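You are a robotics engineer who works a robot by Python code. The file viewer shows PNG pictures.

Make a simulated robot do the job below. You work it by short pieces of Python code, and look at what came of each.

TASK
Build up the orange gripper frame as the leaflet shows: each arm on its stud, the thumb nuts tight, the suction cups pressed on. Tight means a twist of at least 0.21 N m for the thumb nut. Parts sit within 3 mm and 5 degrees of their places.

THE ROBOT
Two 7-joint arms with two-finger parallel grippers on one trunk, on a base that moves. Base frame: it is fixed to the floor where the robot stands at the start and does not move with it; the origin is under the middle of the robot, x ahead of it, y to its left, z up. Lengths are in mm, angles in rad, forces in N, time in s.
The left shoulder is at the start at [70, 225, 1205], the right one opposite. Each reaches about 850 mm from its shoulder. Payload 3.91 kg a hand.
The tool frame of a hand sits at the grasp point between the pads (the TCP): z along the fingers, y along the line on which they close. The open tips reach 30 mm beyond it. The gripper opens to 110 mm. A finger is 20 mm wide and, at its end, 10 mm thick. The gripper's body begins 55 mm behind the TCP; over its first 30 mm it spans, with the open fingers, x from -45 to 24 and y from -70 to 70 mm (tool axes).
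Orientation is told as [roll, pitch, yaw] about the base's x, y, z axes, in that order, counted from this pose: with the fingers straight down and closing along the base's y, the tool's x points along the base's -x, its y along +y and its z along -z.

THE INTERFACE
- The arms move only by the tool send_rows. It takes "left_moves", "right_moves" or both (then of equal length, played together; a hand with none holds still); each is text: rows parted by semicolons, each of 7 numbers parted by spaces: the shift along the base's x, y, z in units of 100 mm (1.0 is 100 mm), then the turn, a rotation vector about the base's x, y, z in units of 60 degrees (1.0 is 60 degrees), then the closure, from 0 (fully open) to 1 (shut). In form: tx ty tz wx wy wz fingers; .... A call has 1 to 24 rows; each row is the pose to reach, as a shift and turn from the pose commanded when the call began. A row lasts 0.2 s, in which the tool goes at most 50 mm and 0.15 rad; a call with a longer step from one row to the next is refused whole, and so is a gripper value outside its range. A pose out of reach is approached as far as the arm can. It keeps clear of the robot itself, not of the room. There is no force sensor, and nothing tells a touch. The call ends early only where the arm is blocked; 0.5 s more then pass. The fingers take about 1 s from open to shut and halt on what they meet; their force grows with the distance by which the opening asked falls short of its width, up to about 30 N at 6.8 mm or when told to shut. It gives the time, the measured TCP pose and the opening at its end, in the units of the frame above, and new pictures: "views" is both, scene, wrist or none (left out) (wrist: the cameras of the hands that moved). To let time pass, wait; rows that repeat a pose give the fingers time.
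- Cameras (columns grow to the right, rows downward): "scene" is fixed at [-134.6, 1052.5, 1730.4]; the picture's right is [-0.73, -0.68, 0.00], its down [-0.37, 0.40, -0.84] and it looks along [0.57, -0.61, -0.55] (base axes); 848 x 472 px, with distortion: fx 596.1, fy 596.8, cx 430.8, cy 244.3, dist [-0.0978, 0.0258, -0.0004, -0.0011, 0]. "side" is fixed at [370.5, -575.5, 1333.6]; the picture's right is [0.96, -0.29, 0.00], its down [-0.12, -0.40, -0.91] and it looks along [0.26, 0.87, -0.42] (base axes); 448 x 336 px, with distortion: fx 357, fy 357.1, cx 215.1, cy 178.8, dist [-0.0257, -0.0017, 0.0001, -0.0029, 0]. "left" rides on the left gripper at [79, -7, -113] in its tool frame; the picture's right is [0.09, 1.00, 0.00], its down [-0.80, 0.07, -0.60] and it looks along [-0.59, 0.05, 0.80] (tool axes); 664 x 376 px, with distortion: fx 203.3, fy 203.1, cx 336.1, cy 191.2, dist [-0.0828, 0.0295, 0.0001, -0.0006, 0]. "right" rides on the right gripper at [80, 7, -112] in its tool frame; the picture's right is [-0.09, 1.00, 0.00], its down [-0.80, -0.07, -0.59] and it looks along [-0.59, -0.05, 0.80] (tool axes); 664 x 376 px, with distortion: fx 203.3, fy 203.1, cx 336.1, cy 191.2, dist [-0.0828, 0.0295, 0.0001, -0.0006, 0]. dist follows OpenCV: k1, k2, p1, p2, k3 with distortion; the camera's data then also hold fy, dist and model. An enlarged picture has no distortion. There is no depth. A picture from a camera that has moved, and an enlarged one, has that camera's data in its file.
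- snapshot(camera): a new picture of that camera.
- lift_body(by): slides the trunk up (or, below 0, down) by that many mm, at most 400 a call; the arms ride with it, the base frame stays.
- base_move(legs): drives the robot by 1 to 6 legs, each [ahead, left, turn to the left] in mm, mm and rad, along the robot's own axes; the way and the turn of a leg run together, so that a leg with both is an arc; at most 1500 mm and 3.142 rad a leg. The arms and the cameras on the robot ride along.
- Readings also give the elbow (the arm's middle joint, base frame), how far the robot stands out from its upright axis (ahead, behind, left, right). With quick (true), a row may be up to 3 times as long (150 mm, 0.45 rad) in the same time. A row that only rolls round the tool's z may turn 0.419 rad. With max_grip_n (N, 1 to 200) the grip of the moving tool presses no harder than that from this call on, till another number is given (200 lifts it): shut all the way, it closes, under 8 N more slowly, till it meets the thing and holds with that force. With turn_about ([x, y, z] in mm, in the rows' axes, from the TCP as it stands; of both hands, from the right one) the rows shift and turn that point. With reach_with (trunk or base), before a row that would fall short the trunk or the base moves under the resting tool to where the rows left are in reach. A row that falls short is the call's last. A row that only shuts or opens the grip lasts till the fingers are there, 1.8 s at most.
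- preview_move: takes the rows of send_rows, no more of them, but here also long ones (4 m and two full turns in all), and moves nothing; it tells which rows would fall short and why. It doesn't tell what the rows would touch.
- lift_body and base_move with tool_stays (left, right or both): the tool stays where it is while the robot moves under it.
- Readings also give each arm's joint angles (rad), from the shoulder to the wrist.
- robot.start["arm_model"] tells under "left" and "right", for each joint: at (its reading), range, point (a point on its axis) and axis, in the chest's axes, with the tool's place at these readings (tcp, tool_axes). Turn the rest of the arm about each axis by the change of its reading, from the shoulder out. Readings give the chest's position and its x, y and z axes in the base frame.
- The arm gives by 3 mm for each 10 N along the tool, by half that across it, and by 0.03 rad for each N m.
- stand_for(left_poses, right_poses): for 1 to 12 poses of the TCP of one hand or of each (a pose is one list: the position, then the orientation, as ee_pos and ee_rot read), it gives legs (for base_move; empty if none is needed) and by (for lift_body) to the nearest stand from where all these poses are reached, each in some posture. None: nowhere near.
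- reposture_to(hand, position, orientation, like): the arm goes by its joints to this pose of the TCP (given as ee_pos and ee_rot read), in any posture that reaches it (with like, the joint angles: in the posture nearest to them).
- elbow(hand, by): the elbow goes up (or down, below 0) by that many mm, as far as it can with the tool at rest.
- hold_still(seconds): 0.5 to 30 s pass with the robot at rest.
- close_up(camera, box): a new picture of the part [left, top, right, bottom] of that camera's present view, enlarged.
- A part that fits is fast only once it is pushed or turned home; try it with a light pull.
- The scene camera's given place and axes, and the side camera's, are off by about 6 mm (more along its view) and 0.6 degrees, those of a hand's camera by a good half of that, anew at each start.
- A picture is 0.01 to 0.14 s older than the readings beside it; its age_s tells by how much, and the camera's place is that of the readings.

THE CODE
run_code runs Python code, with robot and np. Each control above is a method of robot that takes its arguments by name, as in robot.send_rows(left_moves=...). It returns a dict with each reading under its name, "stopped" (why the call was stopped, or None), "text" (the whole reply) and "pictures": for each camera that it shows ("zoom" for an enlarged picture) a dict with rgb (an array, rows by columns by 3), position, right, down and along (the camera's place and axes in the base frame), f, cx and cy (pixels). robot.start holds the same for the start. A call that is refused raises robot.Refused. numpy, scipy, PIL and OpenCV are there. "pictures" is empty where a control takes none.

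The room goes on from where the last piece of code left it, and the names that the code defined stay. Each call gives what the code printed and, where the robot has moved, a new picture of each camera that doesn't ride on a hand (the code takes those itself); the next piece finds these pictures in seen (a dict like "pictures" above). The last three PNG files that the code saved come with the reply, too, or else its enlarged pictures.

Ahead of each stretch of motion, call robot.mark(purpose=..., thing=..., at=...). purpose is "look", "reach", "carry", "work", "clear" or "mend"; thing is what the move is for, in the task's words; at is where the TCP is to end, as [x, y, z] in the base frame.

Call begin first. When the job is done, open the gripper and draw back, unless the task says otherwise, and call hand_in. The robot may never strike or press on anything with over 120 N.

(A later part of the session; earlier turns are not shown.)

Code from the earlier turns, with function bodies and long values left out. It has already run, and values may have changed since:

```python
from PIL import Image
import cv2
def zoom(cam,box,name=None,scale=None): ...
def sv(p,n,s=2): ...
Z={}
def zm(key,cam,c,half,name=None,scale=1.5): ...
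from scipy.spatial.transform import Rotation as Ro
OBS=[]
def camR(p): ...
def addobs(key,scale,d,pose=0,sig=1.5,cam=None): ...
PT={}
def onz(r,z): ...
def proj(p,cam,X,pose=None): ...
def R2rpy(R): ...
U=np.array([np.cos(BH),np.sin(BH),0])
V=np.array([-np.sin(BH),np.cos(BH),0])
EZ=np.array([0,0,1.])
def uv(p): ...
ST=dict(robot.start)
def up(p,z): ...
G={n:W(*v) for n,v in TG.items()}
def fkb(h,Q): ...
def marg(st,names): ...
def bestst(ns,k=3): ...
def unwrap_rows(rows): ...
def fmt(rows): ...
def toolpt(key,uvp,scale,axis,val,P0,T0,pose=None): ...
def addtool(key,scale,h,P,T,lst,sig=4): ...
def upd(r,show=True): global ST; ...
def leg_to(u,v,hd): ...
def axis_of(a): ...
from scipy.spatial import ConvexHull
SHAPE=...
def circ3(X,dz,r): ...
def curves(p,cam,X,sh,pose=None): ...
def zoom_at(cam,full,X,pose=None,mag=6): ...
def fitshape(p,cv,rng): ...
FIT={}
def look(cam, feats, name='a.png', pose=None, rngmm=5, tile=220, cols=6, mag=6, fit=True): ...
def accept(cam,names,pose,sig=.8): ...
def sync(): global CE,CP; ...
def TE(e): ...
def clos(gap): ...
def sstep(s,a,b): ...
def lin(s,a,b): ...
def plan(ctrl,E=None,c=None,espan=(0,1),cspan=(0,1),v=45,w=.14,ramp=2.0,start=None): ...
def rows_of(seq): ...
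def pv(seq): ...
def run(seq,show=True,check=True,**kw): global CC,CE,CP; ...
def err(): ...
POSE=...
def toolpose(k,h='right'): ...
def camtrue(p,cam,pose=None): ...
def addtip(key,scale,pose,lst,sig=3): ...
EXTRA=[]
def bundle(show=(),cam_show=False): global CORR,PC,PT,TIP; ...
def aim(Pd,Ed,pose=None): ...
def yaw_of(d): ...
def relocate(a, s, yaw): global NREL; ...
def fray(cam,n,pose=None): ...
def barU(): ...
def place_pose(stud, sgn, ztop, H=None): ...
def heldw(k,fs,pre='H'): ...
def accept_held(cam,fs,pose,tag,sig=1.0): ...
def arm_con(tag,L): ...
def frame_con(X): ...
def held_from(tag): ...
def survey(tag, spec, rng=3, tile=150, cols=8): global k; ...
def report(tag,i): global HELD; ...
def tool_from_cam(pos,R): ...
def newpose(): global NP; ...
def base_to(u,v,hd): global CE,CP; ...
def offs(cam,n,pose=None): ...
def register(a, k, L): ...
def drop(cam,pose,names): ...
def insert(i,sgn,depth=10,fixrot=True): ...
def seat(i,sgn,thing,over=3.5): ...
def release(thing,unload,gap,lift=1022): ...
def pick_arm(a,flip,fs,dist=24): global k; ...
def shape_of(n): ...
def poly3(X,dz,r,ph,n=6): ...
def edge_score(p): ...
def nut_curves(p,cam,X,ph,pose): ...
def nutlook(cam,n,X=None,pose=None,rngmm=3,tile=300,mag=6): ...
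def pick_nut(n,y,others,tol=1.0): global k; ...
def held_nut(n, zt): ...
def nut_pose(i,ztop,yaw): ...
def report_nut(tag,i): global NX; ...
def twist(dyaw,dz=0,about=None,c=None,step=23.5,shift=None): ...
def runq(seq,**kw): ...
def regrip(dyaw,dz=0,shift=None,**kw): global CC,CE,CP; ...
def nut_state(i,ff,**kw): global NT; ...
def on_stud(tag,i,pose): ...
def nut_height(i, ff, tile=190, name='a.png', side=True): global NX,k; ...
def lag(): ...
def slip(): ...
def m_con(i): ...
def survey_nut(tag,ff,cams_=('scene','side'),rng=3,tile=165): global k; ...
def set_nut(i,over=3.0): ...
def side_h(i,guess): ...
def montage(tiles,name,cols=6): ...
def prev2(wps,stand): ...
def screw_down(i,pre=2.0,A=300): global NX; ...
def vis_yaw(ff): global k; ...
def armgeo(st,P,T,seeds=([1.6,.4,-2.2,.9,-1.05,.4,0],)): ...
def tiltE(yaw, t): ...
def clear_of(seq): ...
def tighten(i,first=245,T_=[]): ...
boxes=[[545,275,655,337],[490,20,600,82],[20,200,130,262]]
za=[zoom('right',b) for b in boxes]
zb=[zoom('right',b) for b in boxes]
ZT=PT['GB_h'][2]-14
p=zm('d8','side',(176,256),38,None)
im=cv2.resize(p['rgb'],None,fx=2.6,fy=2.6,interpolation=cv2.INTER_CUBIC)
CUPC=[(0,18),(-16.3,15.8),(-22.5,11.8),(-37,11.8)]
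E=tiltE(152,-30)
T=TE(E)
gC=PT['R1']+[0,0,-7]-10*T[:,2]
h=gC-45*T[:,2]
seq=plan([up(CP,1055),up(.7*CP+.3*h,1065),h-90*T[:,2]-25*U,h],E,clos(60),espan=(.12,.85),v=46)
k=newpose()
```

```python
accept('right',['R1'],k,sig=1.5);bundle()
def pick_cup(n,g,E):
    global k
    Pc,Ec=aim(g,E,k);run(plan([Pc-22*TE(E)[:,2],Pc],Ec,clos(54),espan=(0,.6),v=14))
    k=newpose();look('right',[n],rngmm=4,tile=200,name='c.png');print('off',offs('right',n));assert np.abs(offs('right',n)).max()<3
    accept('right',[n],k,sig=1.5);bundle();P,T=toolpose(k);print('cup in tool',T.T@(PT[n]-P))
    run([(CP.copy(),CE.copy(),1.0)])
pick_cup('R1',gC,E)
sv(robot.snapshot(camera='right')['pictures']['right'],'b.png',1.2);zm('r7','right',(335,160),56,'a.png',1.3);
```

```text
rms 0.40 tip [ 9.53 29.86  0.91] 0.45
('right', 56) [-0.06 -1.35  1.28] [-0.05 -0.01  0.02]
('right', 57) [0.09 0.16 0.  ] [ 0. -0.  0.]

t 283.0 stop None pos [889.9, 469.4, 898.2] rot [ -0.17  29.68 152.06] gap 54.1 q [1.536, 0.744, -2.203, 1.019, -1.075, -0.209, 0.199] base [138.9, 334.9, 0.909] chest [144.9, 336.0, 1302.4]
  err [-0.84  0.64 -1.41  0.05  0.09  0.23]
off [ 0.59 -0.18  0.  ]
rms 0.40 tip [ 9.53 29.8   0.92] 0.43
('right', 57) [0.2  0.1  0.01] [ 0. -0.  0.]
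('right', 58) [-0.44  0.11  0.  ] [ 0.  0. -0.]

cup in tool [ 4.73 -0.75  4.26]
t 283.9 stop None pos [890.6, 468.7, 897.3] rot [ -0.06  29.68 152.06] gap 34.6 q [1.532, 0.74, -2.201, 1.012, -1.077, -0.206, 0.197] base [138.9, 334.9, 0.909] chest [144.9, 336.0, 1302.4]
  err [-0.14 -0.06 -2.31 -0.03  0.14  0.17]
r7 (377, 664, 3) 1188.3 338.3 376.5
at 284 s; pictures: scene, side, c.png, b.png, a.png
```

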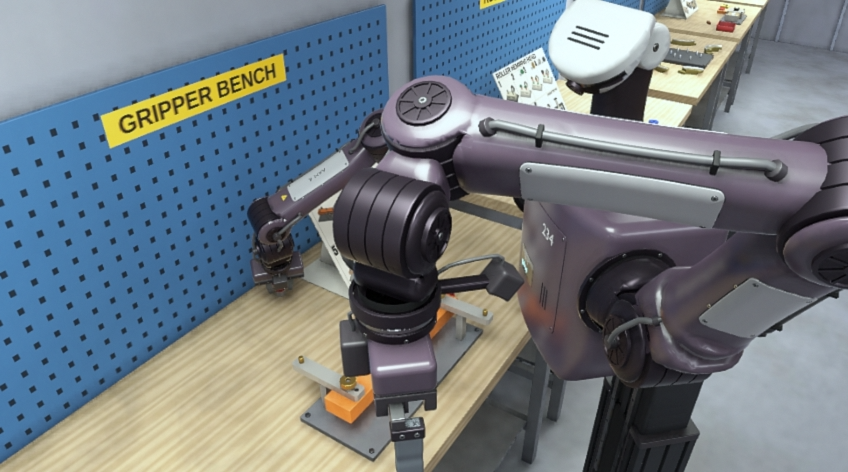

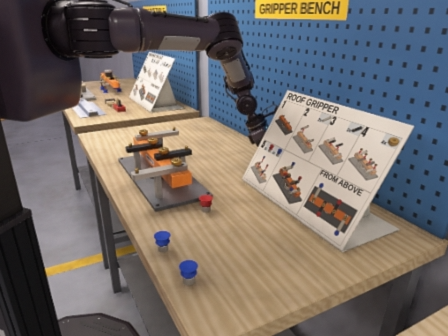

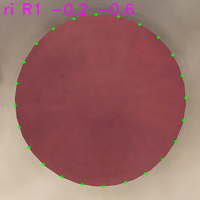

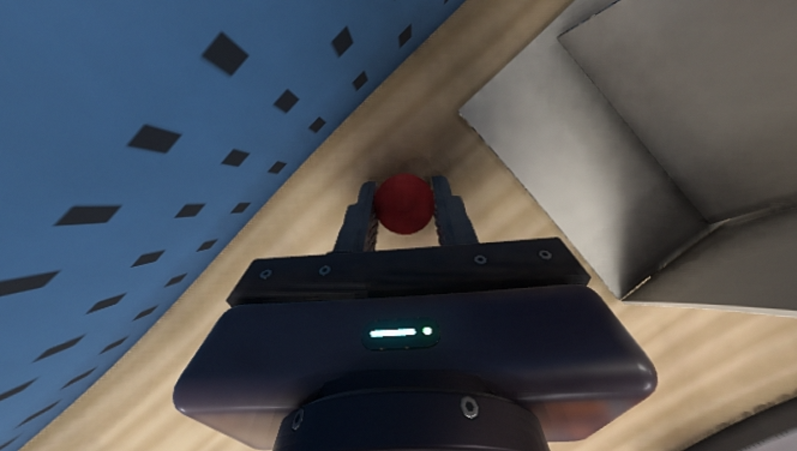

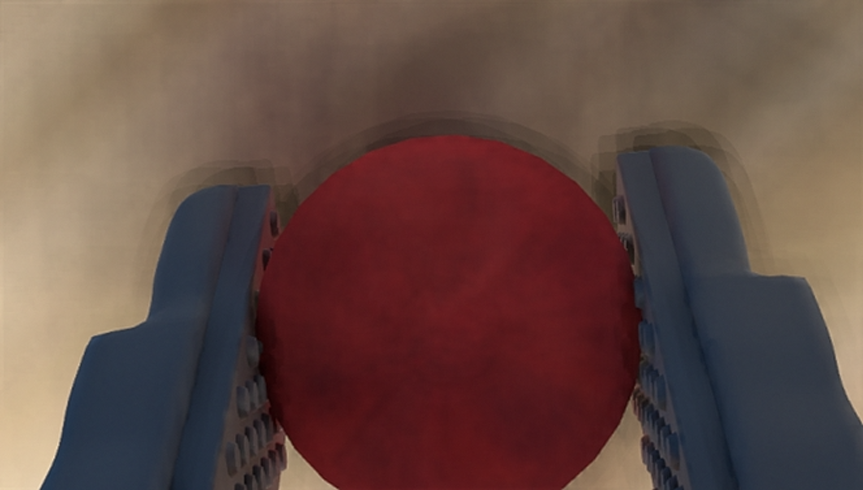

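```python
P,T=toolpose(k);CX=T.T@(PT['R1']-P);CX[1]=0;CA=T.T@EZ
def cup_pose(n,ztop,E): return up(PT[n],ztop)-TE(E)@CX
E=tiltE(152,-30);Pc=cup_pose('A2_s',PT['A2_s'][2]+37+5,E)-np.array([-.5,0,0])
robot.mark(purpose='carry',thing='suction cup',at=cup_pose('A2_s',PT['A2_s'][2]+25,E).tolist())
seq=plan([CP+[0,0,60]-10*U+8*V,up(.65*CP+.35*Pc,1070),up(Pc,1075),Pc],E,1.0,v=46)
print(len(seq),clear_of(seq),[(int(uv(p)[0]),int(uv(p)[1]),int(p[2])) for p,e,c in seq]);run(seq)
SHAPE['b']=dict(hull=[(13,12),(.5,12),(0,11.5)])
def cuplook(cam,top,ax,pose=None,tile=220,rng=3):
    full=robot.snapshot(camera=cam)['pictures'][cam];p=zoom_at(cam,full,top-18*ax*(cam!='right'),pose);sc=edge_score(p)
    o,R=camtrue(p,cam,pose);s=p['f']/((top-o)@R[:,2]);out={};Rr=Ro.align_vectors([ax],[EZ])[0].as_matrix()
    ring=lambda dz,r:proj(p,cam,top+circ3(np.zeros(3),dz,r)@Rr.T,pose)
    def fit(cv,keep=None):
        g=np.arange(-rng*s,rng*s+.1,1.2);D=np.array([[a,b] for a in g for b in g]);d=D[sc(cv,D).argmax()]
        g=np.arange(-1.5,1.51,.15);D=d+np.array([[a,b] for a in g for b in g]);return D[sc(cv,D).argmax()]
    cv=[ring(0,18)];d=fit(cv);pts=[cv[0]+d];FIT.setdefault(cam,{})['top']=(p,proj(p,cam,top,pose)[0]+d);txt='%s top %.1f %.1f'%(cam[:2],*(d/s))
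    if cam!='right':
        q=np.vstack([ring(-25,12),ring(-36.5,12),ring(-37,11.5)]);q=q[ConvexHull(q).vertices];q=np.vstack([q,q[:1]])
        l=np.r_[0,np.cumsum(np.linalg.norm(np.diff(q,axis=0),axis=1))];tt=np.linspace(0,l[-1],120,endpoint=False);q=np.c_[np.interp(tt,l,q[:,0]),np.interp(tt,l,q[:,1])]
        q=np.roll(q,-q[:,1].argmin(),0);q=q[q[:,1]>proj(p,cam,top-27*ax,pose)[0,1]]
        d2=fit([q]);pts.append(q+d2);FIT[cam]['bot']=(p,proj(p,cam,top-37*ax,pose)[0]+d2);txt+=' bot %.1f %.1f'%tuple(d2/s)
    al=np.vstack(pts);mid=(al.min(0)+al.max(0))/2+[0,5*s*(cam!='right')];kk=tile/((al.max(0)-al.min(0)).max()+(22 if cam!='right' else 8)*s)
    M=np.array([[kk,0,tile/2-kk*mid[0]],[0,kk,tile/2-kk*mid[1]]]);t=cv2.warpAffine(p['rgb'],M,(tile,tile),flags=cv2.INTER_CUBIC)
    for q in (al@M[:,:2].T+M[:,2])[::2]: cv2.circle(t,(int(round(q[0]*16)),int(round(q[1]*16))),12,(0,255,0),-1,cv2.LINE_AA,4)
    cv2.putText(t,txt,(3,14),0,.42,(255,0,255),1,cv2.LINE_AA);return [t]
def landmarks(ff,tile=220):
    t=[];full=robot.snapshot(camera='right')['pictures']['right']
    for f in ff:
        c=proj(full,'right',PT[f])[0]
        if not(12<c[0]<652 and 12<c[1]<200): print(f,'not in view');continue
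        if f[0]=='M': t+=nutlook('right',f,tile=tile);accept('right',[f],k,sig=2)
        else: t+=look('right',[f],rngmm=3,name=None,tile=tile);accept('right',[f],k,sig=1.8)
    return t
k=newpose();P,T=POSE[('right',k)]
t=landmarks(['M2','M3','M4','M1','A3_s','A4_s','A1_s'])
t+=cuplook('right',P+T@CX,T@CA)+cuplook('side',P+T@CX,T@CA);montage(t,'a.png',6)
sv(robot.snapshot(camera='right')['pictures']['right'],'b.png',1.2)
```

```text
14 [ 35.58  35.61 884.27] [(957, 300, 915), (938, 307, 948), (906, 315, 978), (870, 324, 1002), (830, 333, 1021), (789, 343, 1036), (747, 352, 1047), (705, 363, 1055), (662, 373, 1060), (618, 384, 1063), (575, 394, 1061), (533, 405, 1051), (504, 412, 1029), (500, 413, 1013)]
t 287.8 stop None pos [418.1, 496.8, 1012.6] rot [  0.11  29.91 152.06] gap 34.6 q [2.176, -0.117, -2.199, 2.227, -1.176, 0.325, 1.913] base [138.9, 334.9, 0.909] chest [142.2, 336.1, 1300.9]
  err [ 1.66 -0.93 -0.64 -0.04  0.13  0.01]
M4 not in view
A3_s not in view
at 288 s; pictures: scene, side, a.png, b.png
```

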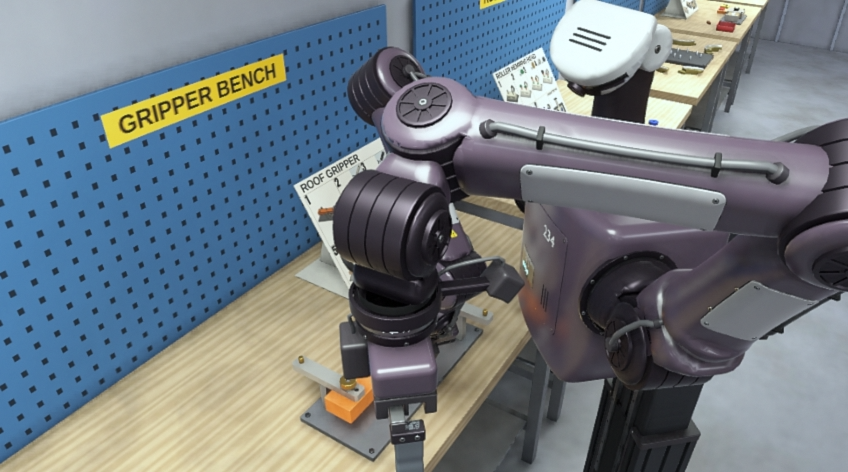

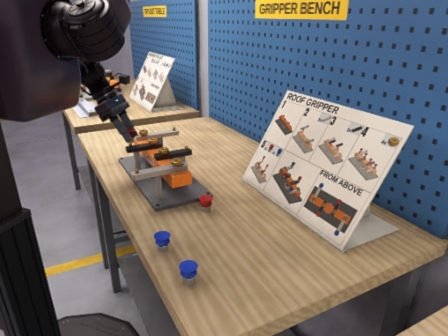

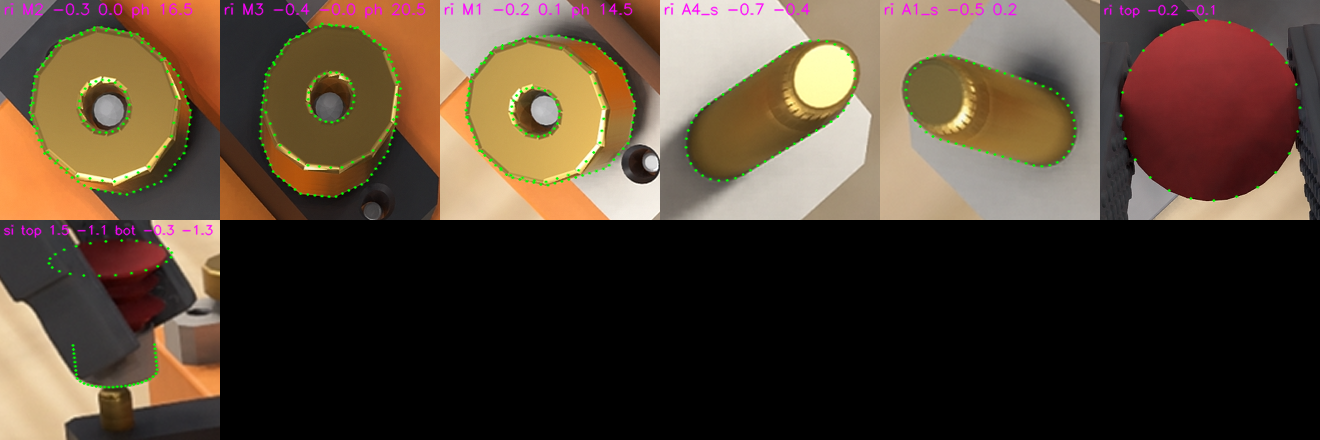

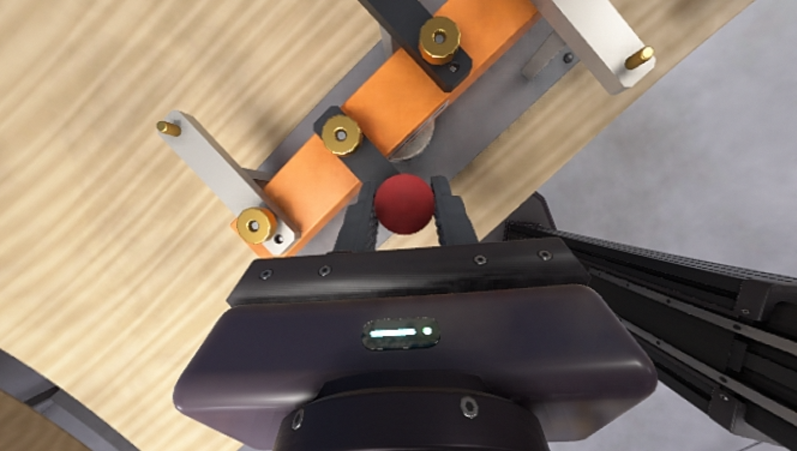

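```python
bundle(['A2_s'])
def cup_report(n,cams_=('side',)):
    global CX
    P,T=toolpose(k);o,d=fray('right','top',k);g=P+T@CX;X=o+d*((g-o)@d);CX=T.T@(X-P);ax=T@CA;b=X-37*ax
    print('CX',CX,'axis tilt',np.degrees(ax[:2]),'top-spigot',X-PT[n],'bottom-spigot',b-PT[n],'true-cmd',P-CP)
    for cam in cams_:
        for f,Y in(('top',X),('bot',b)):
            o,d=fray(cam,f);print('  ',cam,f,'seen minus model',o+d*((Y-o)@d)-Y)
    return b-PT[n]
e=cup_report('A2_s')
zm('d7','side',(132,138),38,'a.png',2.4);look('side',['A2_s'],name='b.png',rngmm=2);
```

```text
rms 0.40 tip [ 9.53 29.79  0.92] 0.43
('right', 58) [-0.43  0.11  0.  ] [ 0.  0. -0.]
('right', 59) [-0.19 -0.12  0.05] [-0.03  0.02 -0.09]
A2_s [421.44 494.81 969.93]
CX [ 4.79 -0.17  4.29] axis tilt [-0.1   0.23] top-spigot [ 1.33 -1.17 40.78] bottom-spigot [ 1.39 -1.32  3.78] true-cmd [ 0.7  -1.29 -1.21]
   side top seen minus model [1.65 0.18 0.9 ]
   side bot seen minus model [-0.08  0.42  1.26]
d7 (333, 448, 3) 2081.2 708.4 407.5
at 288 s; pictures: a.png, b.png
```

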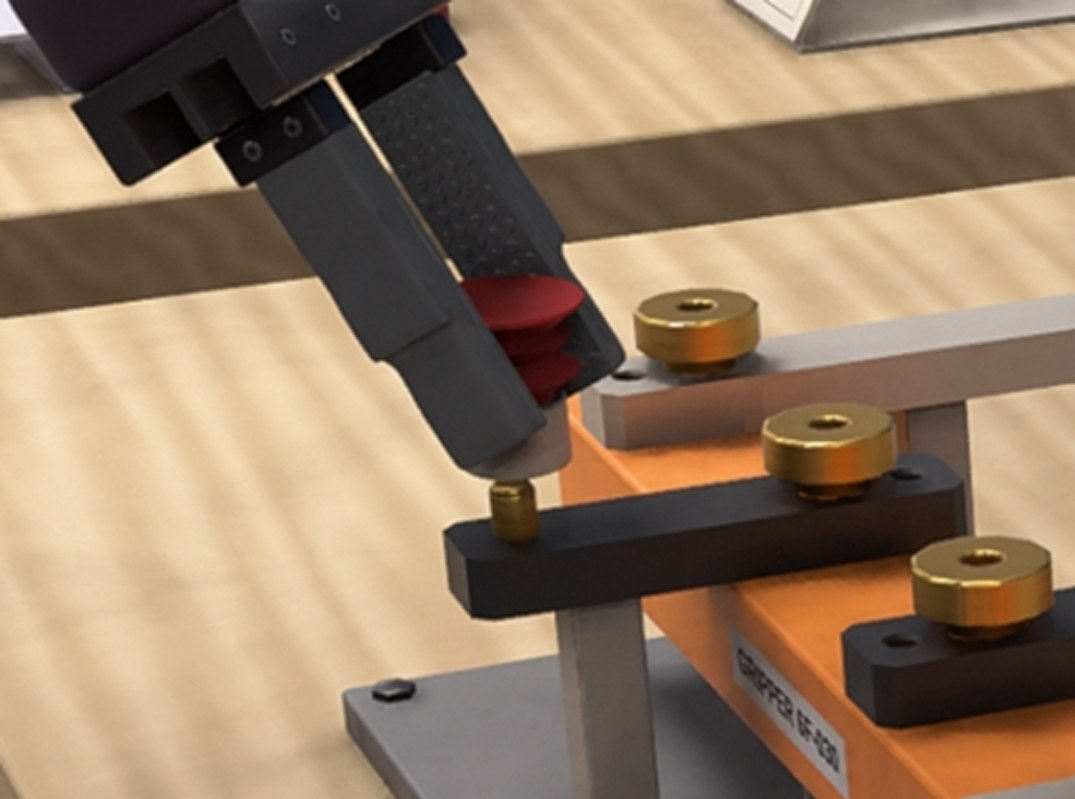

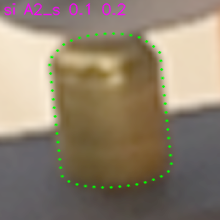

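```python
P,T=toolpose(k);CX=CX+T.T@[0,0,1.3];e=P+T@CX-37*EZ-PT['A2_s'];gap=e[2]
Pc=CP-up(e,0);z0=CP[2]
run([(up(Pc,z0-d),CE.copy(),1.0) for d in(gap*.25,gap*.6,gap+.5,gap+3,gap+5.5,gap+7)])
def cup_survey(n,ff,cams_=('side',)):
    global k
    k=newpose();P,T=POSE[('right',k)];t=landmarks(ff,tile=180)
    for cam in('right',)+tuple(cams_): t+=cuplook(cam,P+T@CX,T@CA,tile=180,rng=4)
    montage(t,'a.png',7);bundle();return cup_report(n,cams_)
e=cup_survey('A2_s',['M2','M3','M1','A4_s','A1_s'])
```

```text
t 289.3 stop None pos [414.6, 498.7, 1001.9] rot [  0.06  30.31 152.06] gap 34.6 q [2.145, -0.145, -2.217, 2.201, -1.173, 0.309, 1.92] base [138.9, 334.8, 0.909] chest [142.2, 335.6, 1301.0]
  err [-0.51 -0.21  0.74 -0.19 -0.25  0.03]
rms 0.40 tip [ 9.53 29.82  0.92] 0.44
('right', 59) [-0.24 -0.14  0.06] [-0.03  0.02 -0.09]
('right', 60) [ 0.72  0.45 -0.24] [ 0.04 -0.01  0.  ]

CX [ 5.57 -0.06  3.24] axis tilt [-0.25  0.35] top-spigot [-0.85  0.11 32.18] bottom-spigot [-0.69 -0.12 -4.82] true-cmd [-0.26 -1.02  0.92]
   side top seen minus model [ 1.44 -0.17 -0.33]
   side bot seen minus model [ 0.3  -0.01  0.01]
at 289 s; pictures: scene, side, a.png
```

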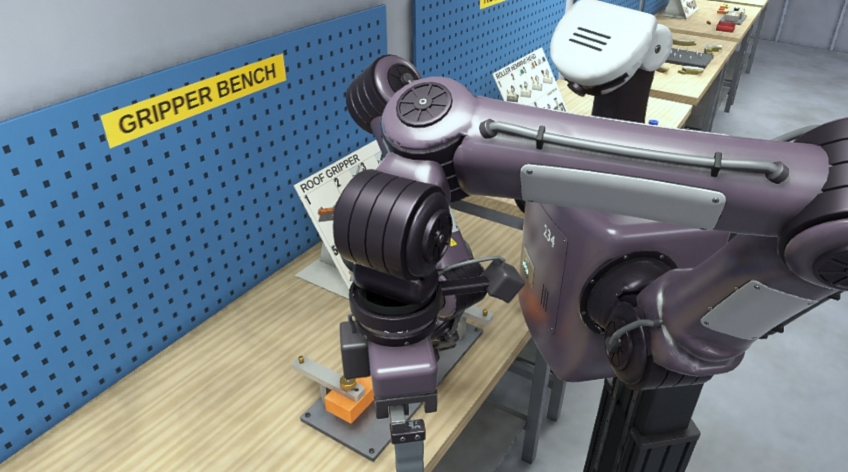

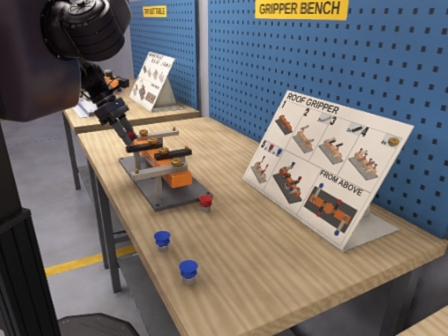

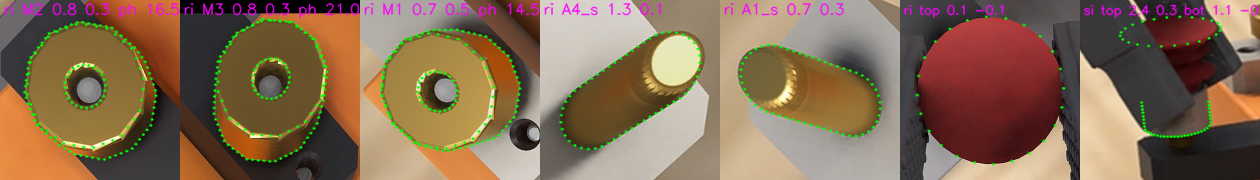

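```python
robot.mark(purpose='work',thing='suction cup',at=cup_pose('A2_s',PT['A2_s'][2]+25.35,E).tolist())
Pc=CP+[.3,0,0];z0=CP[2]
run([(up(Pc,z0-d),CE.copy(),1.0) for d in(2.5,5,7.5,9.5,11)])
e=cup_survey('A2_s',['M2','M3','M1','A4_s','A1_s'])
zm('d7','side',(132,142),38,'b.png',2.2);
```

```text
t 290.5 stop None pos [415.7, 497.4, 995.3] rot [  0.17  30.48 152.06] gap 34.6 q [2.122, -0.157, -2.229, 2.185, -1.175, 0.295, 1.922] base [139.0, 334.9, 0.909] chest [142.4, 335.0, 1301.5]
  err [ 0.29 -1.51  5.14 -0.36 -0.36 -0.02]
rms 0.40 tip [ 9.53 29.83  0.92] 0.44
('right', 60) [ 0.71  0.43 -0.25] [ 0.04 -0.02  0.  ]
('right', 61) [-0.    0.05  0.1 ] [-0.06  0.03  0.02]

CX [ 5.59 -0.06  3.25] axis tilt [-0.61  0.49] top-spigot [-0.85 -0.08 25.5 ] bottom-spigot [ -0.46  -0.4  -11.49] true-cmd [-0.58 -1.21  5.2 ]
   side top seen minus model [ 1.38 -0.13 -0.2 ]
   side bot seen minus model [0.34 0.07 0.26]
d7 (333, 448, 3) 2077.9 707.7 383.7
at 290 s; pictures: scene, side, a.png, b.png
```

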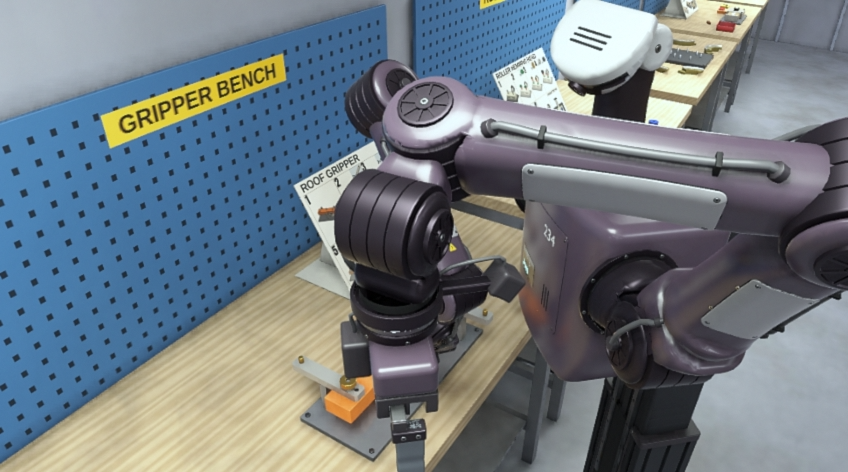

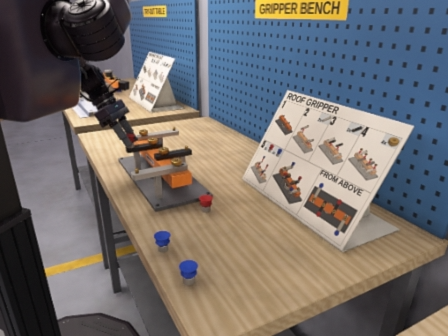

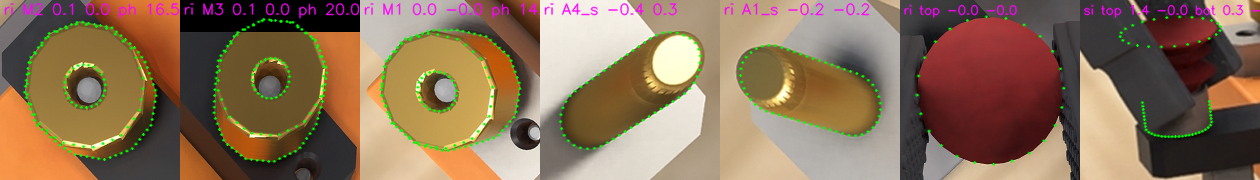

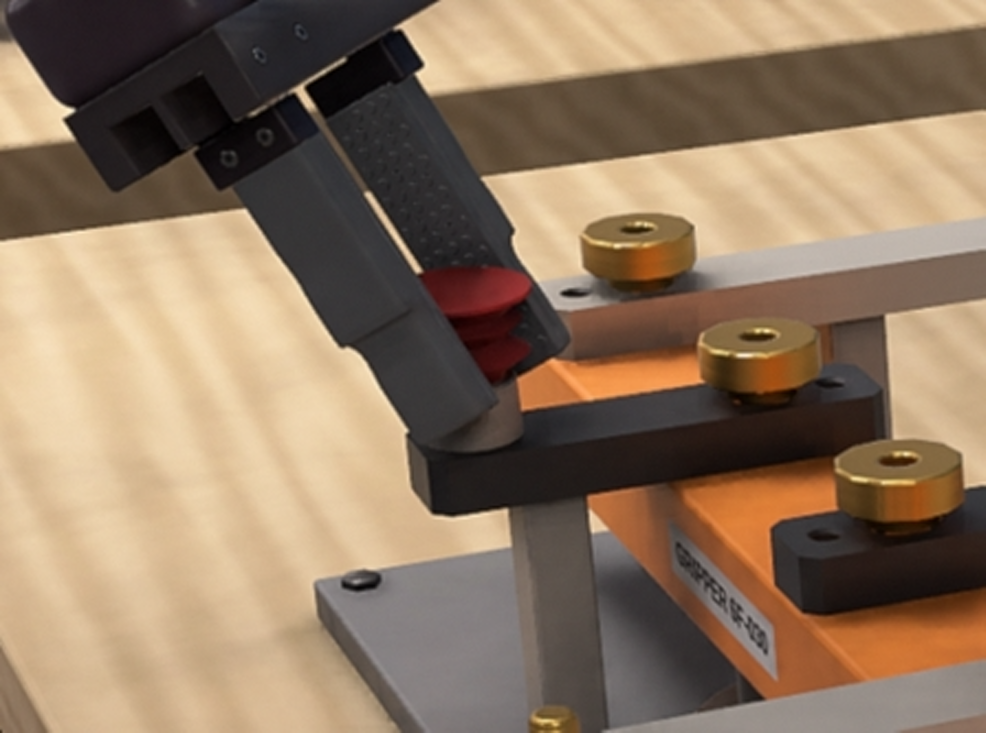

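```python
z0=CP[2]
run([(up(CP,z0+d),CE.copy(),1.0) for d in(3,6,7.5)])
e=cup_survey('A2_s',['M2','M1','A4_s','A1_s'])
```

```text
t 291.3 stop None pos [415.2, 498.5, 996.8] rot [  0.46  30.08 152.18] gap 34.6 q [2.128, -0.148, -2.229, 2.192, -1.169, 0.295, 1.916] base [138.9, 334.9, 0.909] chest [142.8, 337.6, 1300.0]
  err [-0.21 -0.41 -0.86 -0.39  0.11 -0.05]
rms 0.40 tip [ 9.53 29.83  0.91] 0.44
('right', 61) [-0.04  0.04  0.14] [-0.05  0.03  0.01]
('right', 62) [ 0.5   0.03 -0.75] [-0.03  0.08  0.04]

CX [ 5.58 -0.07  3.25] axis tilt [0.02 0.54] top-spigot [-0.17 -0.07 25.67] bottom-spigot [ -0.19  -0.41 -11.33] true-cmd [ 0.09 -1.21 -2.08]
   side top seen minus model [ 1.6  -0.21 -0.42]
   side bot seen minus model [-3.16  0.04 -0.29]
at 291 s; pictures: scene, side, a.png
```

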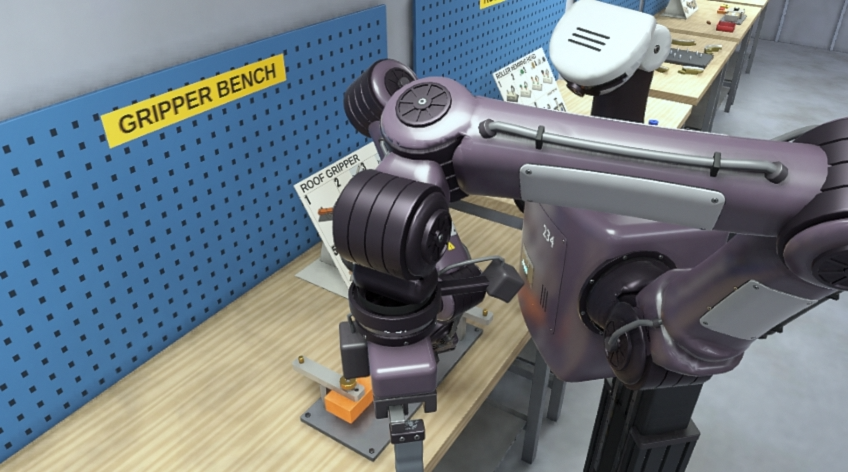

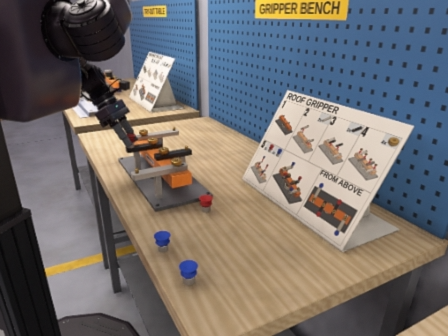

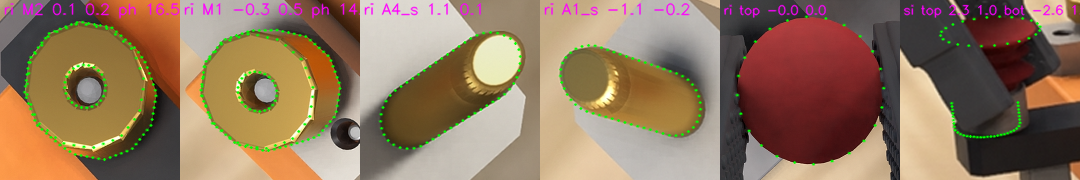

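```python
run([(CP+[0,0,1.5],CE.copy(),1.0)])
e=cup_survey('A2_s',['M2','M1','A4_s','A1_s'])
```

```text
t 291.8 stop None pos [415.3, 498.5, 996.8] rot [  0.46  29.91 152.12] gap 34.6 q [2.128, -0.148, -2.225, 2.194, -1.169, 0.295, 1.92] base [138.9, 334.9, 0.909] chest [144.6, 337.1, 1301.3]
  err [-0.11 -0.41 -2.36 -0.31  0.27 -0.11]
rms 0.40 tip [ 9.53 29.84  0.91] 0.45
('right', 62) [ 0.47  0.02 -0.71] [-0.03  0.07  0.04]
('right', 63) [ 0.44  0.02 -0.71] [-0.05  0.08  0.04]

CX [ 5.59 -0.07  3.25] axis tilt [0.07 0.55] top-spigot [-0.09 -0.05 25.71] bottom-spigot [ -0.13  -0.41 -11.29] true-cmd [ 0.14 -1.2  -3.53]
   side top seen minus model [ 1.5  -0.21 -0.44]
   side bot seen minus model [-3.19  0.04 -0.31]
at 292 s; pictures: scene, side, a.png
```

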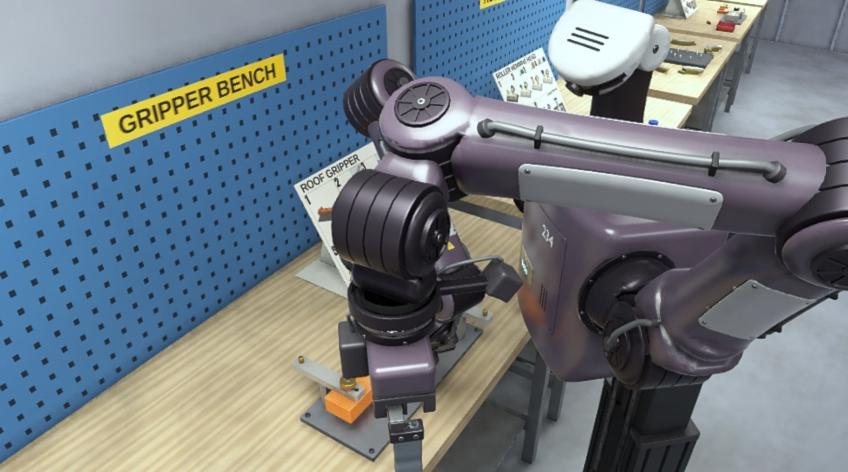

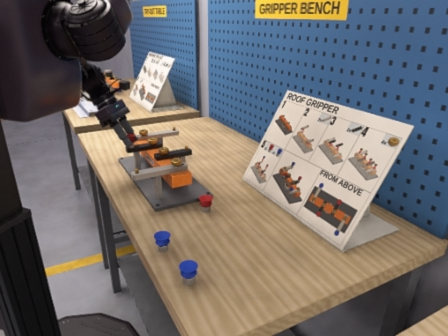

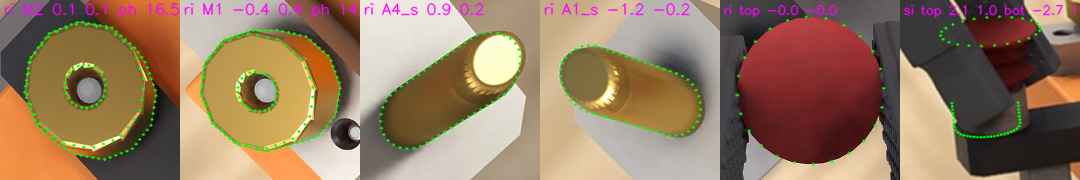

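```python
PT['C2']=PT['A2_s']+[0,0,25.5]
ns=['R2','U1','U2','C1','C3','C4']
for n,a in(('C1','A1_s'),('C3','A3_s'),('C4','A4_s')): G[n]=up(PT[a],993)
for z in(1302,1360):
    res=[((u,v,h,z),marg((u,v,h,z),ns)) for u in(100,130,160,195) for v in range(260,621,20) for h in range(-25,21,5)]
    for s,m in sorted(res,key=lambda r:-r[1].min())[:4]: print(s,m)
    print('without C1')
    for s,m in sorted(res,key=lambda r:-np.delete(r[1],3).min())[:3]: print(s,m)
```

```text
(130, 580, -10, 1302) [ 73.63  44.29  37.85  36.45 108.73  42.25]
(195, 600, -20, 1302) [ 84.68  73.67  31.86  43.21 133.29  59.67]
(195, 580, -20, 1302) [ 95.67  68.2   48.49  31.72 131.5   60.31]
(160, 580, -15, 1302) [ 82.2   58.9   42.52  29.92 123.23  59.04]
without C1
(130, 500, -15, 1302) [ 82.01  84.89  85.5  -30.55  91.19  84.42]
(130, 480, -15, 1302) [ 87.19  86.78 100.03 -42.06  86.54  79.24]
(160, 520, -20, 1302) [ 83.41  99.94  79.19 -30.12  96.8   78.54]
(195, 580, -15, 1360) [ 99.92  49.26  49.93  55.38 150.96  57.59]
(195, 560, -15, 1360) [105.04  44.08  66.34  40.88 148.67  56.75]
(160, 580, -10, 1360) [ 81.92  38.91  42.63  59.37 138.27  51.74]
(160, 560, -10, 1360) [ 93.33  35.44  56.8   49.29 139.92  59.99]
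without C1
(195, 480, -25, 1360) [ 89.81 131.7   98.4  -72.35  78.92  76.65]
(195, 500, -25, 1360) [ 81.6  131.25  82.94 -55.61  89.23  76.64]
(160, 500, -15, 1360) [ 91.29  78.84  86.03 -19.3  112.35  75.03]
at 292 s; pictures: none, as the robot has not moved
```

```python
st=(180,585,-17,1302)
wp=[]
for c,a in(('R2','A3_s'),('U2','A4_s'),('U1','A1_s')):
    wp+=[(up(PT[c],1050),100),(up(PT[c],899),100),(up(PT[c],1070),100),(up(PT[a],1070),100),(up(PT[a],990),100),(up(PT[a],1060),100)]
i,tx=prev2(wp,st);print(tx);assert 'every row' in tx
robot.mark(purpose='clear',thing='suction cup',at=(CP+[0,0,75]).tolist())
p1=CP+[0,0,-2.5];c1=clos(58);T=TE(CE)
run([(p1,CE.copy(),1.0),(p1,CE.copy(),c1)]+plan([p1-30*T[:,2]+[0,0,15],p1-30*T[:,2]+[0,0,55]],v=30,start=(p1,CE.copy(),c1)),show=False)
gC=PT['R2']+[0,0,2];h=gC+[0,0,46]
robot.mark(purpose='reach',thing='suction cup',at=gC.tolist())
base_to(*st[:3]);print(CP,CE,uv(CP))
```

```text
every row is in reach
t 297.2 stop None pos [357.9, 469.8, 1077.5] rot [-0.17 30.25 92.3 ] gap 57.8 q [2.377, -0.08, -2.054, 2.255, -1.199, 0.548, 1.88] base [77.9, 602.7, -0.132] chest [81.6, 606.2, 1299.4]
[186.43 578.41] -18.06304289572687
[ 357.9  469.8 1077.5] [-0.17 30.25 92.3 ] [437.52 396.71]
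at 297 s; pictures: scene, side
```

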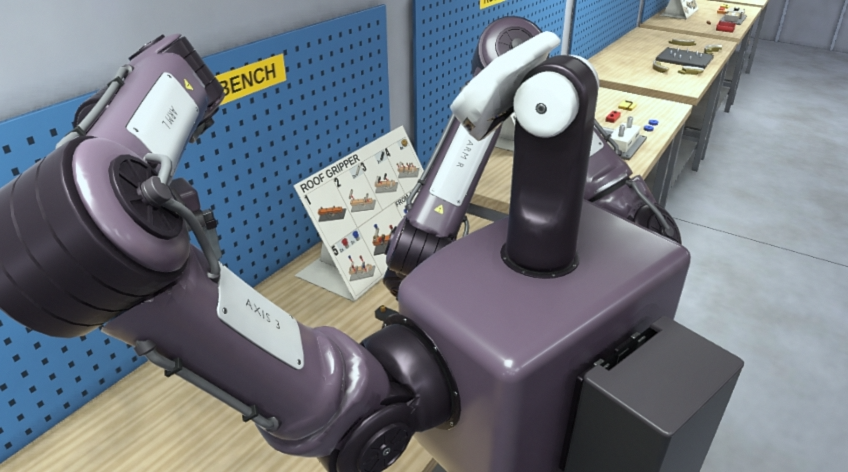

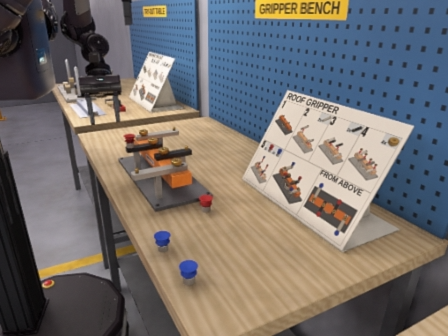

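```python
t=cuplook('side',PT['C2'],EZ);print(onz(fray('side','top'),PT['C2'][2]),PT['C2'])
seq=plan([up(.3*CP+.7*h,1075),up(h,1040),h],[0,0,100],clos(60),espan=(0,.7),v=45)
print(len(seq),[(int(uv(p)[0]),int(uv(p)[1]),int(p[2])) for p,e,c in seq]);run(seq)
k=newpose()
t+=look('right',['R2','U1'],rngmm=4,tile=220,name=None);montage(t,'a.png')
sv(robot.snapshot(camera='right')['pictures']['right'],'b.png',1.2)
```

```text
[421.38 492.99 995.4 ] [421.38 494.77 995.4 ]
11 [(445, 383, 1077), (464, 351, 1076), (486, 315, 1074), (508, 279, 1070), (530, 243, 1065), (551, 208, 1057), (572, 173, 1045), (592, 141, 1025), (607, 116, 995), (613, 106, 960), (613, 105, 945)]
t 300.6 stop None pos [585.6, 218.0, 945.9] rot [-0.06 -0.17 99.87] gap 59.5 q [1.731, 0.73, -2.173, 1.328, -1.11, 0.23, 0.312] base [77.8, 602.7, -0.132] chest [81.8, 604.6, 1301.6]
  err [ 1.29  2.01  0.66  0.18 -0.03 -0.13]
U1 outside
at 301 s; pictures: scene, side, a.png, b.png
```

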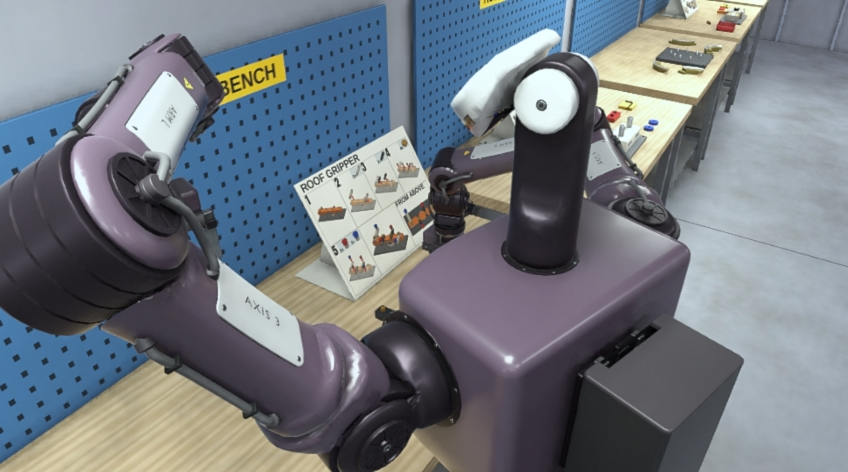

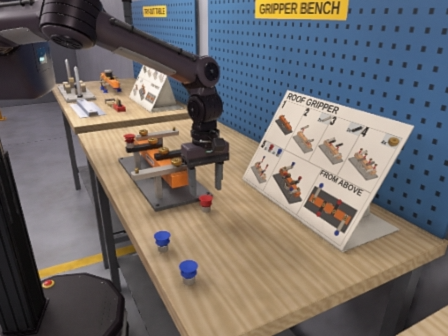

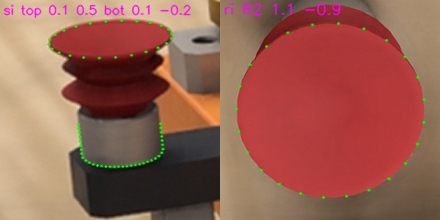

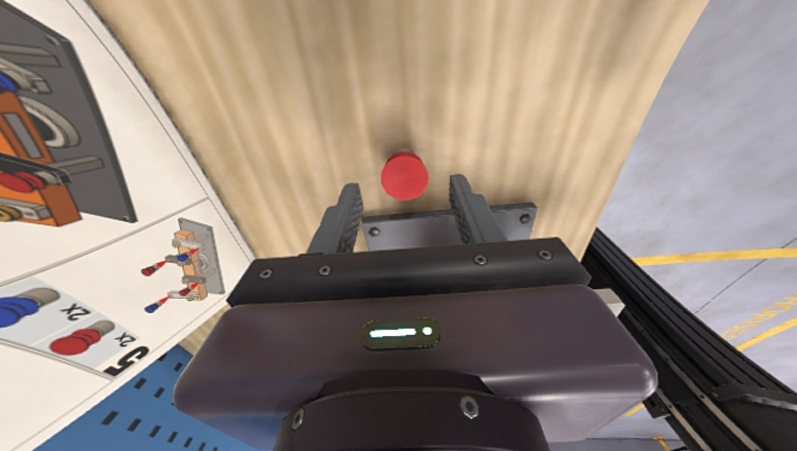

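```python
accept('right',['R2'],k,sig=1.5);bundle()
E=np.array([0,0,100.])
def fetch_cup(n,a,E,E2,mid,bias):
    global CX,CA,k
    pick_cup(n,PT[n]+[0,0,2],E);assert 32<ST['right_finger_gap']<37
    P,T=toolpose(k);CX=T.T@(PT[n]-P);CX[1]=0;CA=T.T@EZ
    Pc=cup_pose(a,PT[a][2]+37+4.5,E2)-np.array(bias)
    robot.mark(purpose='carry',thing='suction cup',at=cup_pose(a,PT[a][2]+25.4,E2).tolist())
    seq=plan(mid(Pc)+[Pc],E2,1.0,espan=(.15,.9),v=46)
    print(len(seq),[(int(uv(p)[0]),int(uv(p)[1]),int(p[2])) for p,e,c in seq]);run(seq)
fetch_cup('R2','A3_s',E,E,lambda Pc:[up(CP,1000),up(.85*CP+.15*Pc,1055),up(Pc,1060)],[.5,1,0])
sv(robot.snapshot(camera='right')['pictures']['right'],'b.png',1.2)
e=cup_survey('A3_s',['M3','M4','A4_s','U1','U2'])
zm('d7','side',(187,140),38,'c.png',1.8);
```

```text
rms 0.39 tip [ 9.53 29.84  0.9 ] 0.46
('right', 63) [ 0.42  0.   -0.71] [-0.05  0.08  0.04]
('right', 64) [0.93 0.81 0.17] [ 0.01 -0.01  0.  ]

t 301.9 stop None pos [586.1, 214.7, 899.2] rot [  0.17  -0.17 100.21] gap 54.5 q [1.621, 0.689, -2.178, 1.241, -1.031, 0.216, 0.29] base [77.8, 602.7, -0.132] chest [82.1, 604.6, 1301.6]
  err [ 1.55 -0.02 -0.91  0.1   0.33  0.05]
off [ 1.11 -0.05  0.  ]
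rms 0.39 tip [ 9.53 29.85  0.9 ] 0.45
('right', 64) [0.99 0.8  0.17] [ 0.01 -0.02  0.  ]
('right', 65) [-0.99  0.01  0.04] [0. 0. 0.]

cup in tool [-0.66  0.24  1.6 ]
t 303.3 stop None pos [585.2, 214.4, 898.8] rot [  0.     0.06 100.21] gap 34.4 q [1.625, 0.691, -2.178, 1.25, -1.03, 0.208, 0.293] base [77.8, 602.7, -0.132] chest [82.0, 604.6, 1301.6]
  err [ 0.65 -0.32 -1.31 -0.1   0.12  0.05]
9 [(613, 104, 916), (614, 106, 954), (615, 116, 998), (620, 143, 1031), (627, 184, 1046), (634, 228, 1051), (641, 271, 1048), (647, 303, 1028), (647, 307, 1012)]
t 306.1 stop None pos [582.1, 418.4, 1011.8] rot [  0.11  -0.17 100.27] gap 34.4 q [1.843, 0.417, -2.046, 1.534, -1.215, 0.26, 0.794] base [77.8, 602.7, -0.132] chest [80.7, 606.5, 1298.7]
  err [ 1.06 -1.56 -1.13  0.15  0.14  0.27]
M4 not in view
A4_s not in view
U1 not in view
U2 not in view
rms 0.39 tip [ 9.53 29.86  0.91] 0.44
('right', 65) [-0.96  0.02  0.05] [0. 0. 0.]
('right', 66) [-0.86 -0.64  0.07] [-0.01  0.01  0.01]

CX [-0.55 -0.11  1.67] axis tilt [-0.17 -0.02] top-spigot [ 0.25 -2.27 39.39] bottom-spigot [ 0.36 -2.25  2.39] true-cmd [ 0.65 -1.16 -2.03]
   side top seen minus model [ 1.02 -0.24 -0.07]
   side bot seen minus model [0.35 0.09 0.47]
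d7 (333, 448, 3) 2081.2 387.7 395.7
at 306 s; pictures: scene, side, b.png, a.png, c.png
```

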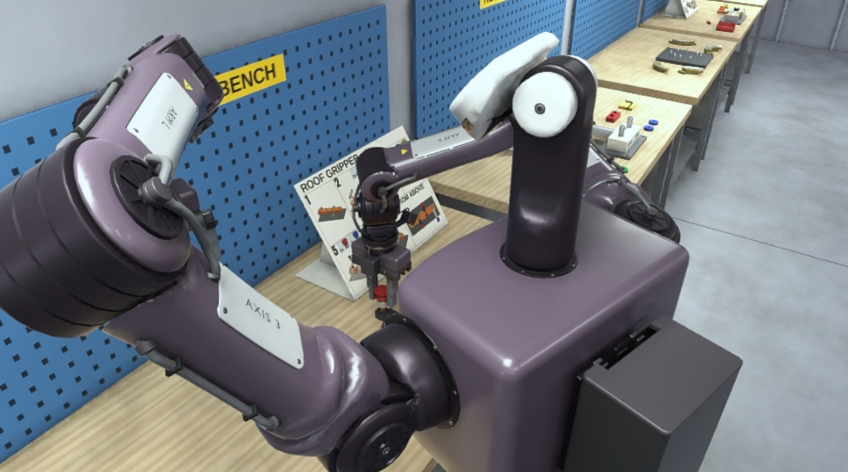

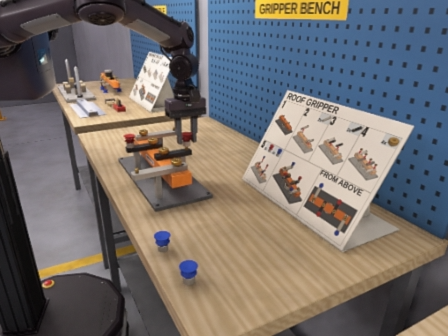

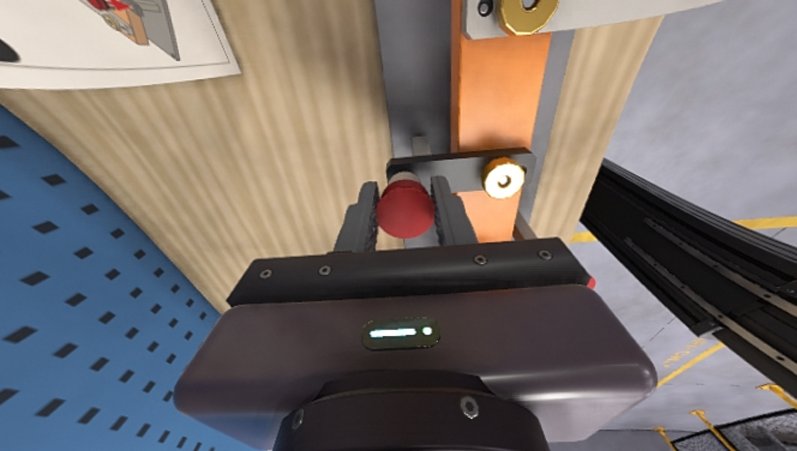

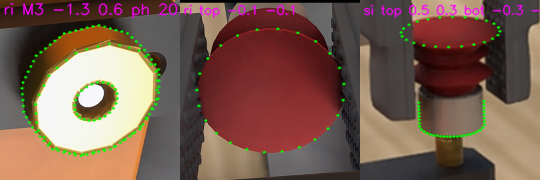

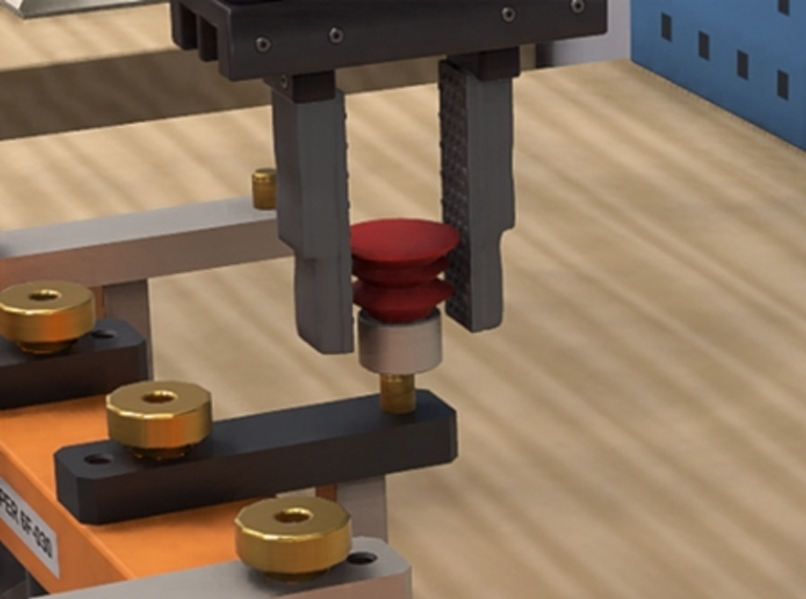

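```python
def cup_joint(tag,n,cams_):
    global CX
    P,T=toolpose(k);PT['@'+tag]=CX.copy();PT['@'+tag+'b']=CX-37*CA;t=[]
    for cam in('right',)+tuple(cams_):
        t+=cuplook(cam,P+T@CX,T@CA,pose=k if cam=='right' else None,tile=220,rng=2.5)
        for f,nm in(('top','@'+tag),('bot','@'+tag+'b')):
            if f=='bot' and cam=='right': continue
            p,c=FIT[cam][f];Z['tmp']=p;addobs('tmp',1,{nm:c},pose=k,sig={'right':1.5}.get(cam,1.0 if f=='top' else .7),cam=cam);OBS[-1]['key']=cam+str(k)
    ca=CA.copy();EXTRA.append(lambda X:list((X['@'+tag]-X['@'+tag+'b']-37*ca)/.3) if '@'+tag in X else [])
    montage(t,'a.png');bundle();P,T=toolpose(k);CX=PT['@'+tag].copy();e=P+T@PT['@'+tag+'b']-PT[n];print('CX',CX,'bottom-spigot',e,'top',P+T@CX-PT[n],'true-cmd',P-CP);return e
e=cup_joint('Cb','A3_s',('side','scene'));zm('s7','scene',(382,298),70,'b.png',1.0);
```

```text
rms 0.40 tip [ 9.53 29.85  0.91] 0.44
('right', 65) [-0.97  0.02  0.05] [0. 0. 0.]
('right', 66) [-0.5  -0.75  0.34] [-0.02  0.04  0.02]

CX [-0.63 -0.16  1.77] bottom-spigot [ 0.76 -2.34  2.82] top [ 0.65 -2.28 39.56] true-cmd [ 1.01 -1.27 -1.76]
s7 (475, 848, 3) 3591.9 719.7 -84.3
at 306 s; pictures: a.png, b.png
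```

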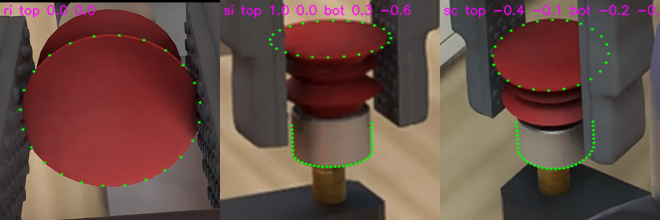

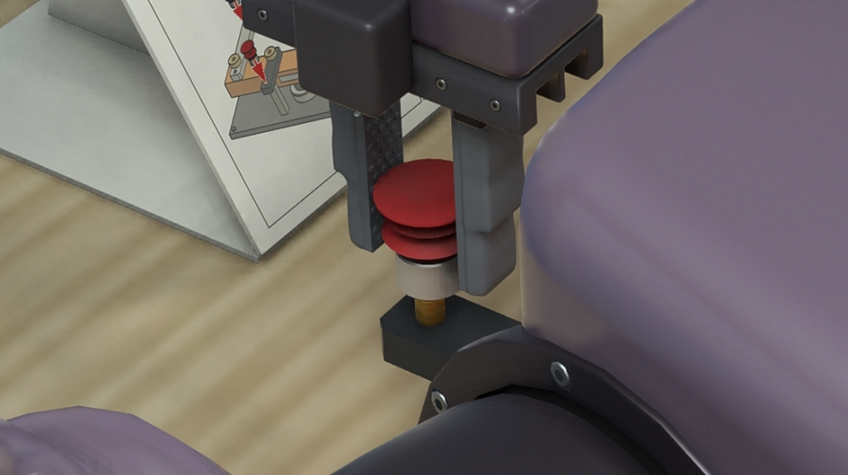

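```python
def cup_h(n,guess):
    # height of the cup's top over the spigot's top, and its sideways offset, from the side camera
    t=cuplook('side',PT[n]+[0,0,guess],EZ,tile=200,rng=3.5);S=PT[n];out=[]
    for f,dz in(('top',0),('bot',37)):
        o,d=fray('side',f);s=(S[:2]-o[:2])@d[:2]/(d[:2]@d[:2]);X=o+s*d;out+=[X[2]-S[2]+dz,np.cross(d[:2]/np.linalg.norm(d[:2]),(X-S)[:2])]
    print('side: top h %.2f off %.2f | from sleeve h %.2f off %.2f'%tuple(out),'err',err());return out[2],t
def put_cup(n,e,over=6.5):
    gap=e[2];Pc=CP-up(e,0);z0=CP[2];zh=z0-gap-11.65
    run([(up(Pc,z0-d),CE.copy(),1.0) for d in(0,gap*.5,gap+.5,gap+3,gap+5.5,gap+7)],show=False)
    h,t=cup_h(n,31.5)
    if h>34.2: montage(t,'a.png');raise RuntimeError('not on')
    robot.mark(purpose='work',thing='suction cup',at=up(Pc,zh).tolist())
    run([(up(Pc,z),CE.copy(),1.0) for z in np.linspace(CP[2],zh-over,6)[1:]],show=False)
    h,t2=cup_h(n,25.5);montage(t+t2,'a.png');return zh,t+t2
zh,t=put_cup('A3_s',e)
```

```text
side: top h 30.14 off -0.13 | from sleeve h 30.83 off 0.22 err [ 2.62 -1.91 -0.61  0.18 -0.03  0.15]
side: top h 25.06 off -0.61 | from sleeve h 25.79 off -0.04 err [ 2.32 -2.41  5.44  0.04  0.12  0.04]
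at 309 s; pictures: scene, side, a.png
```

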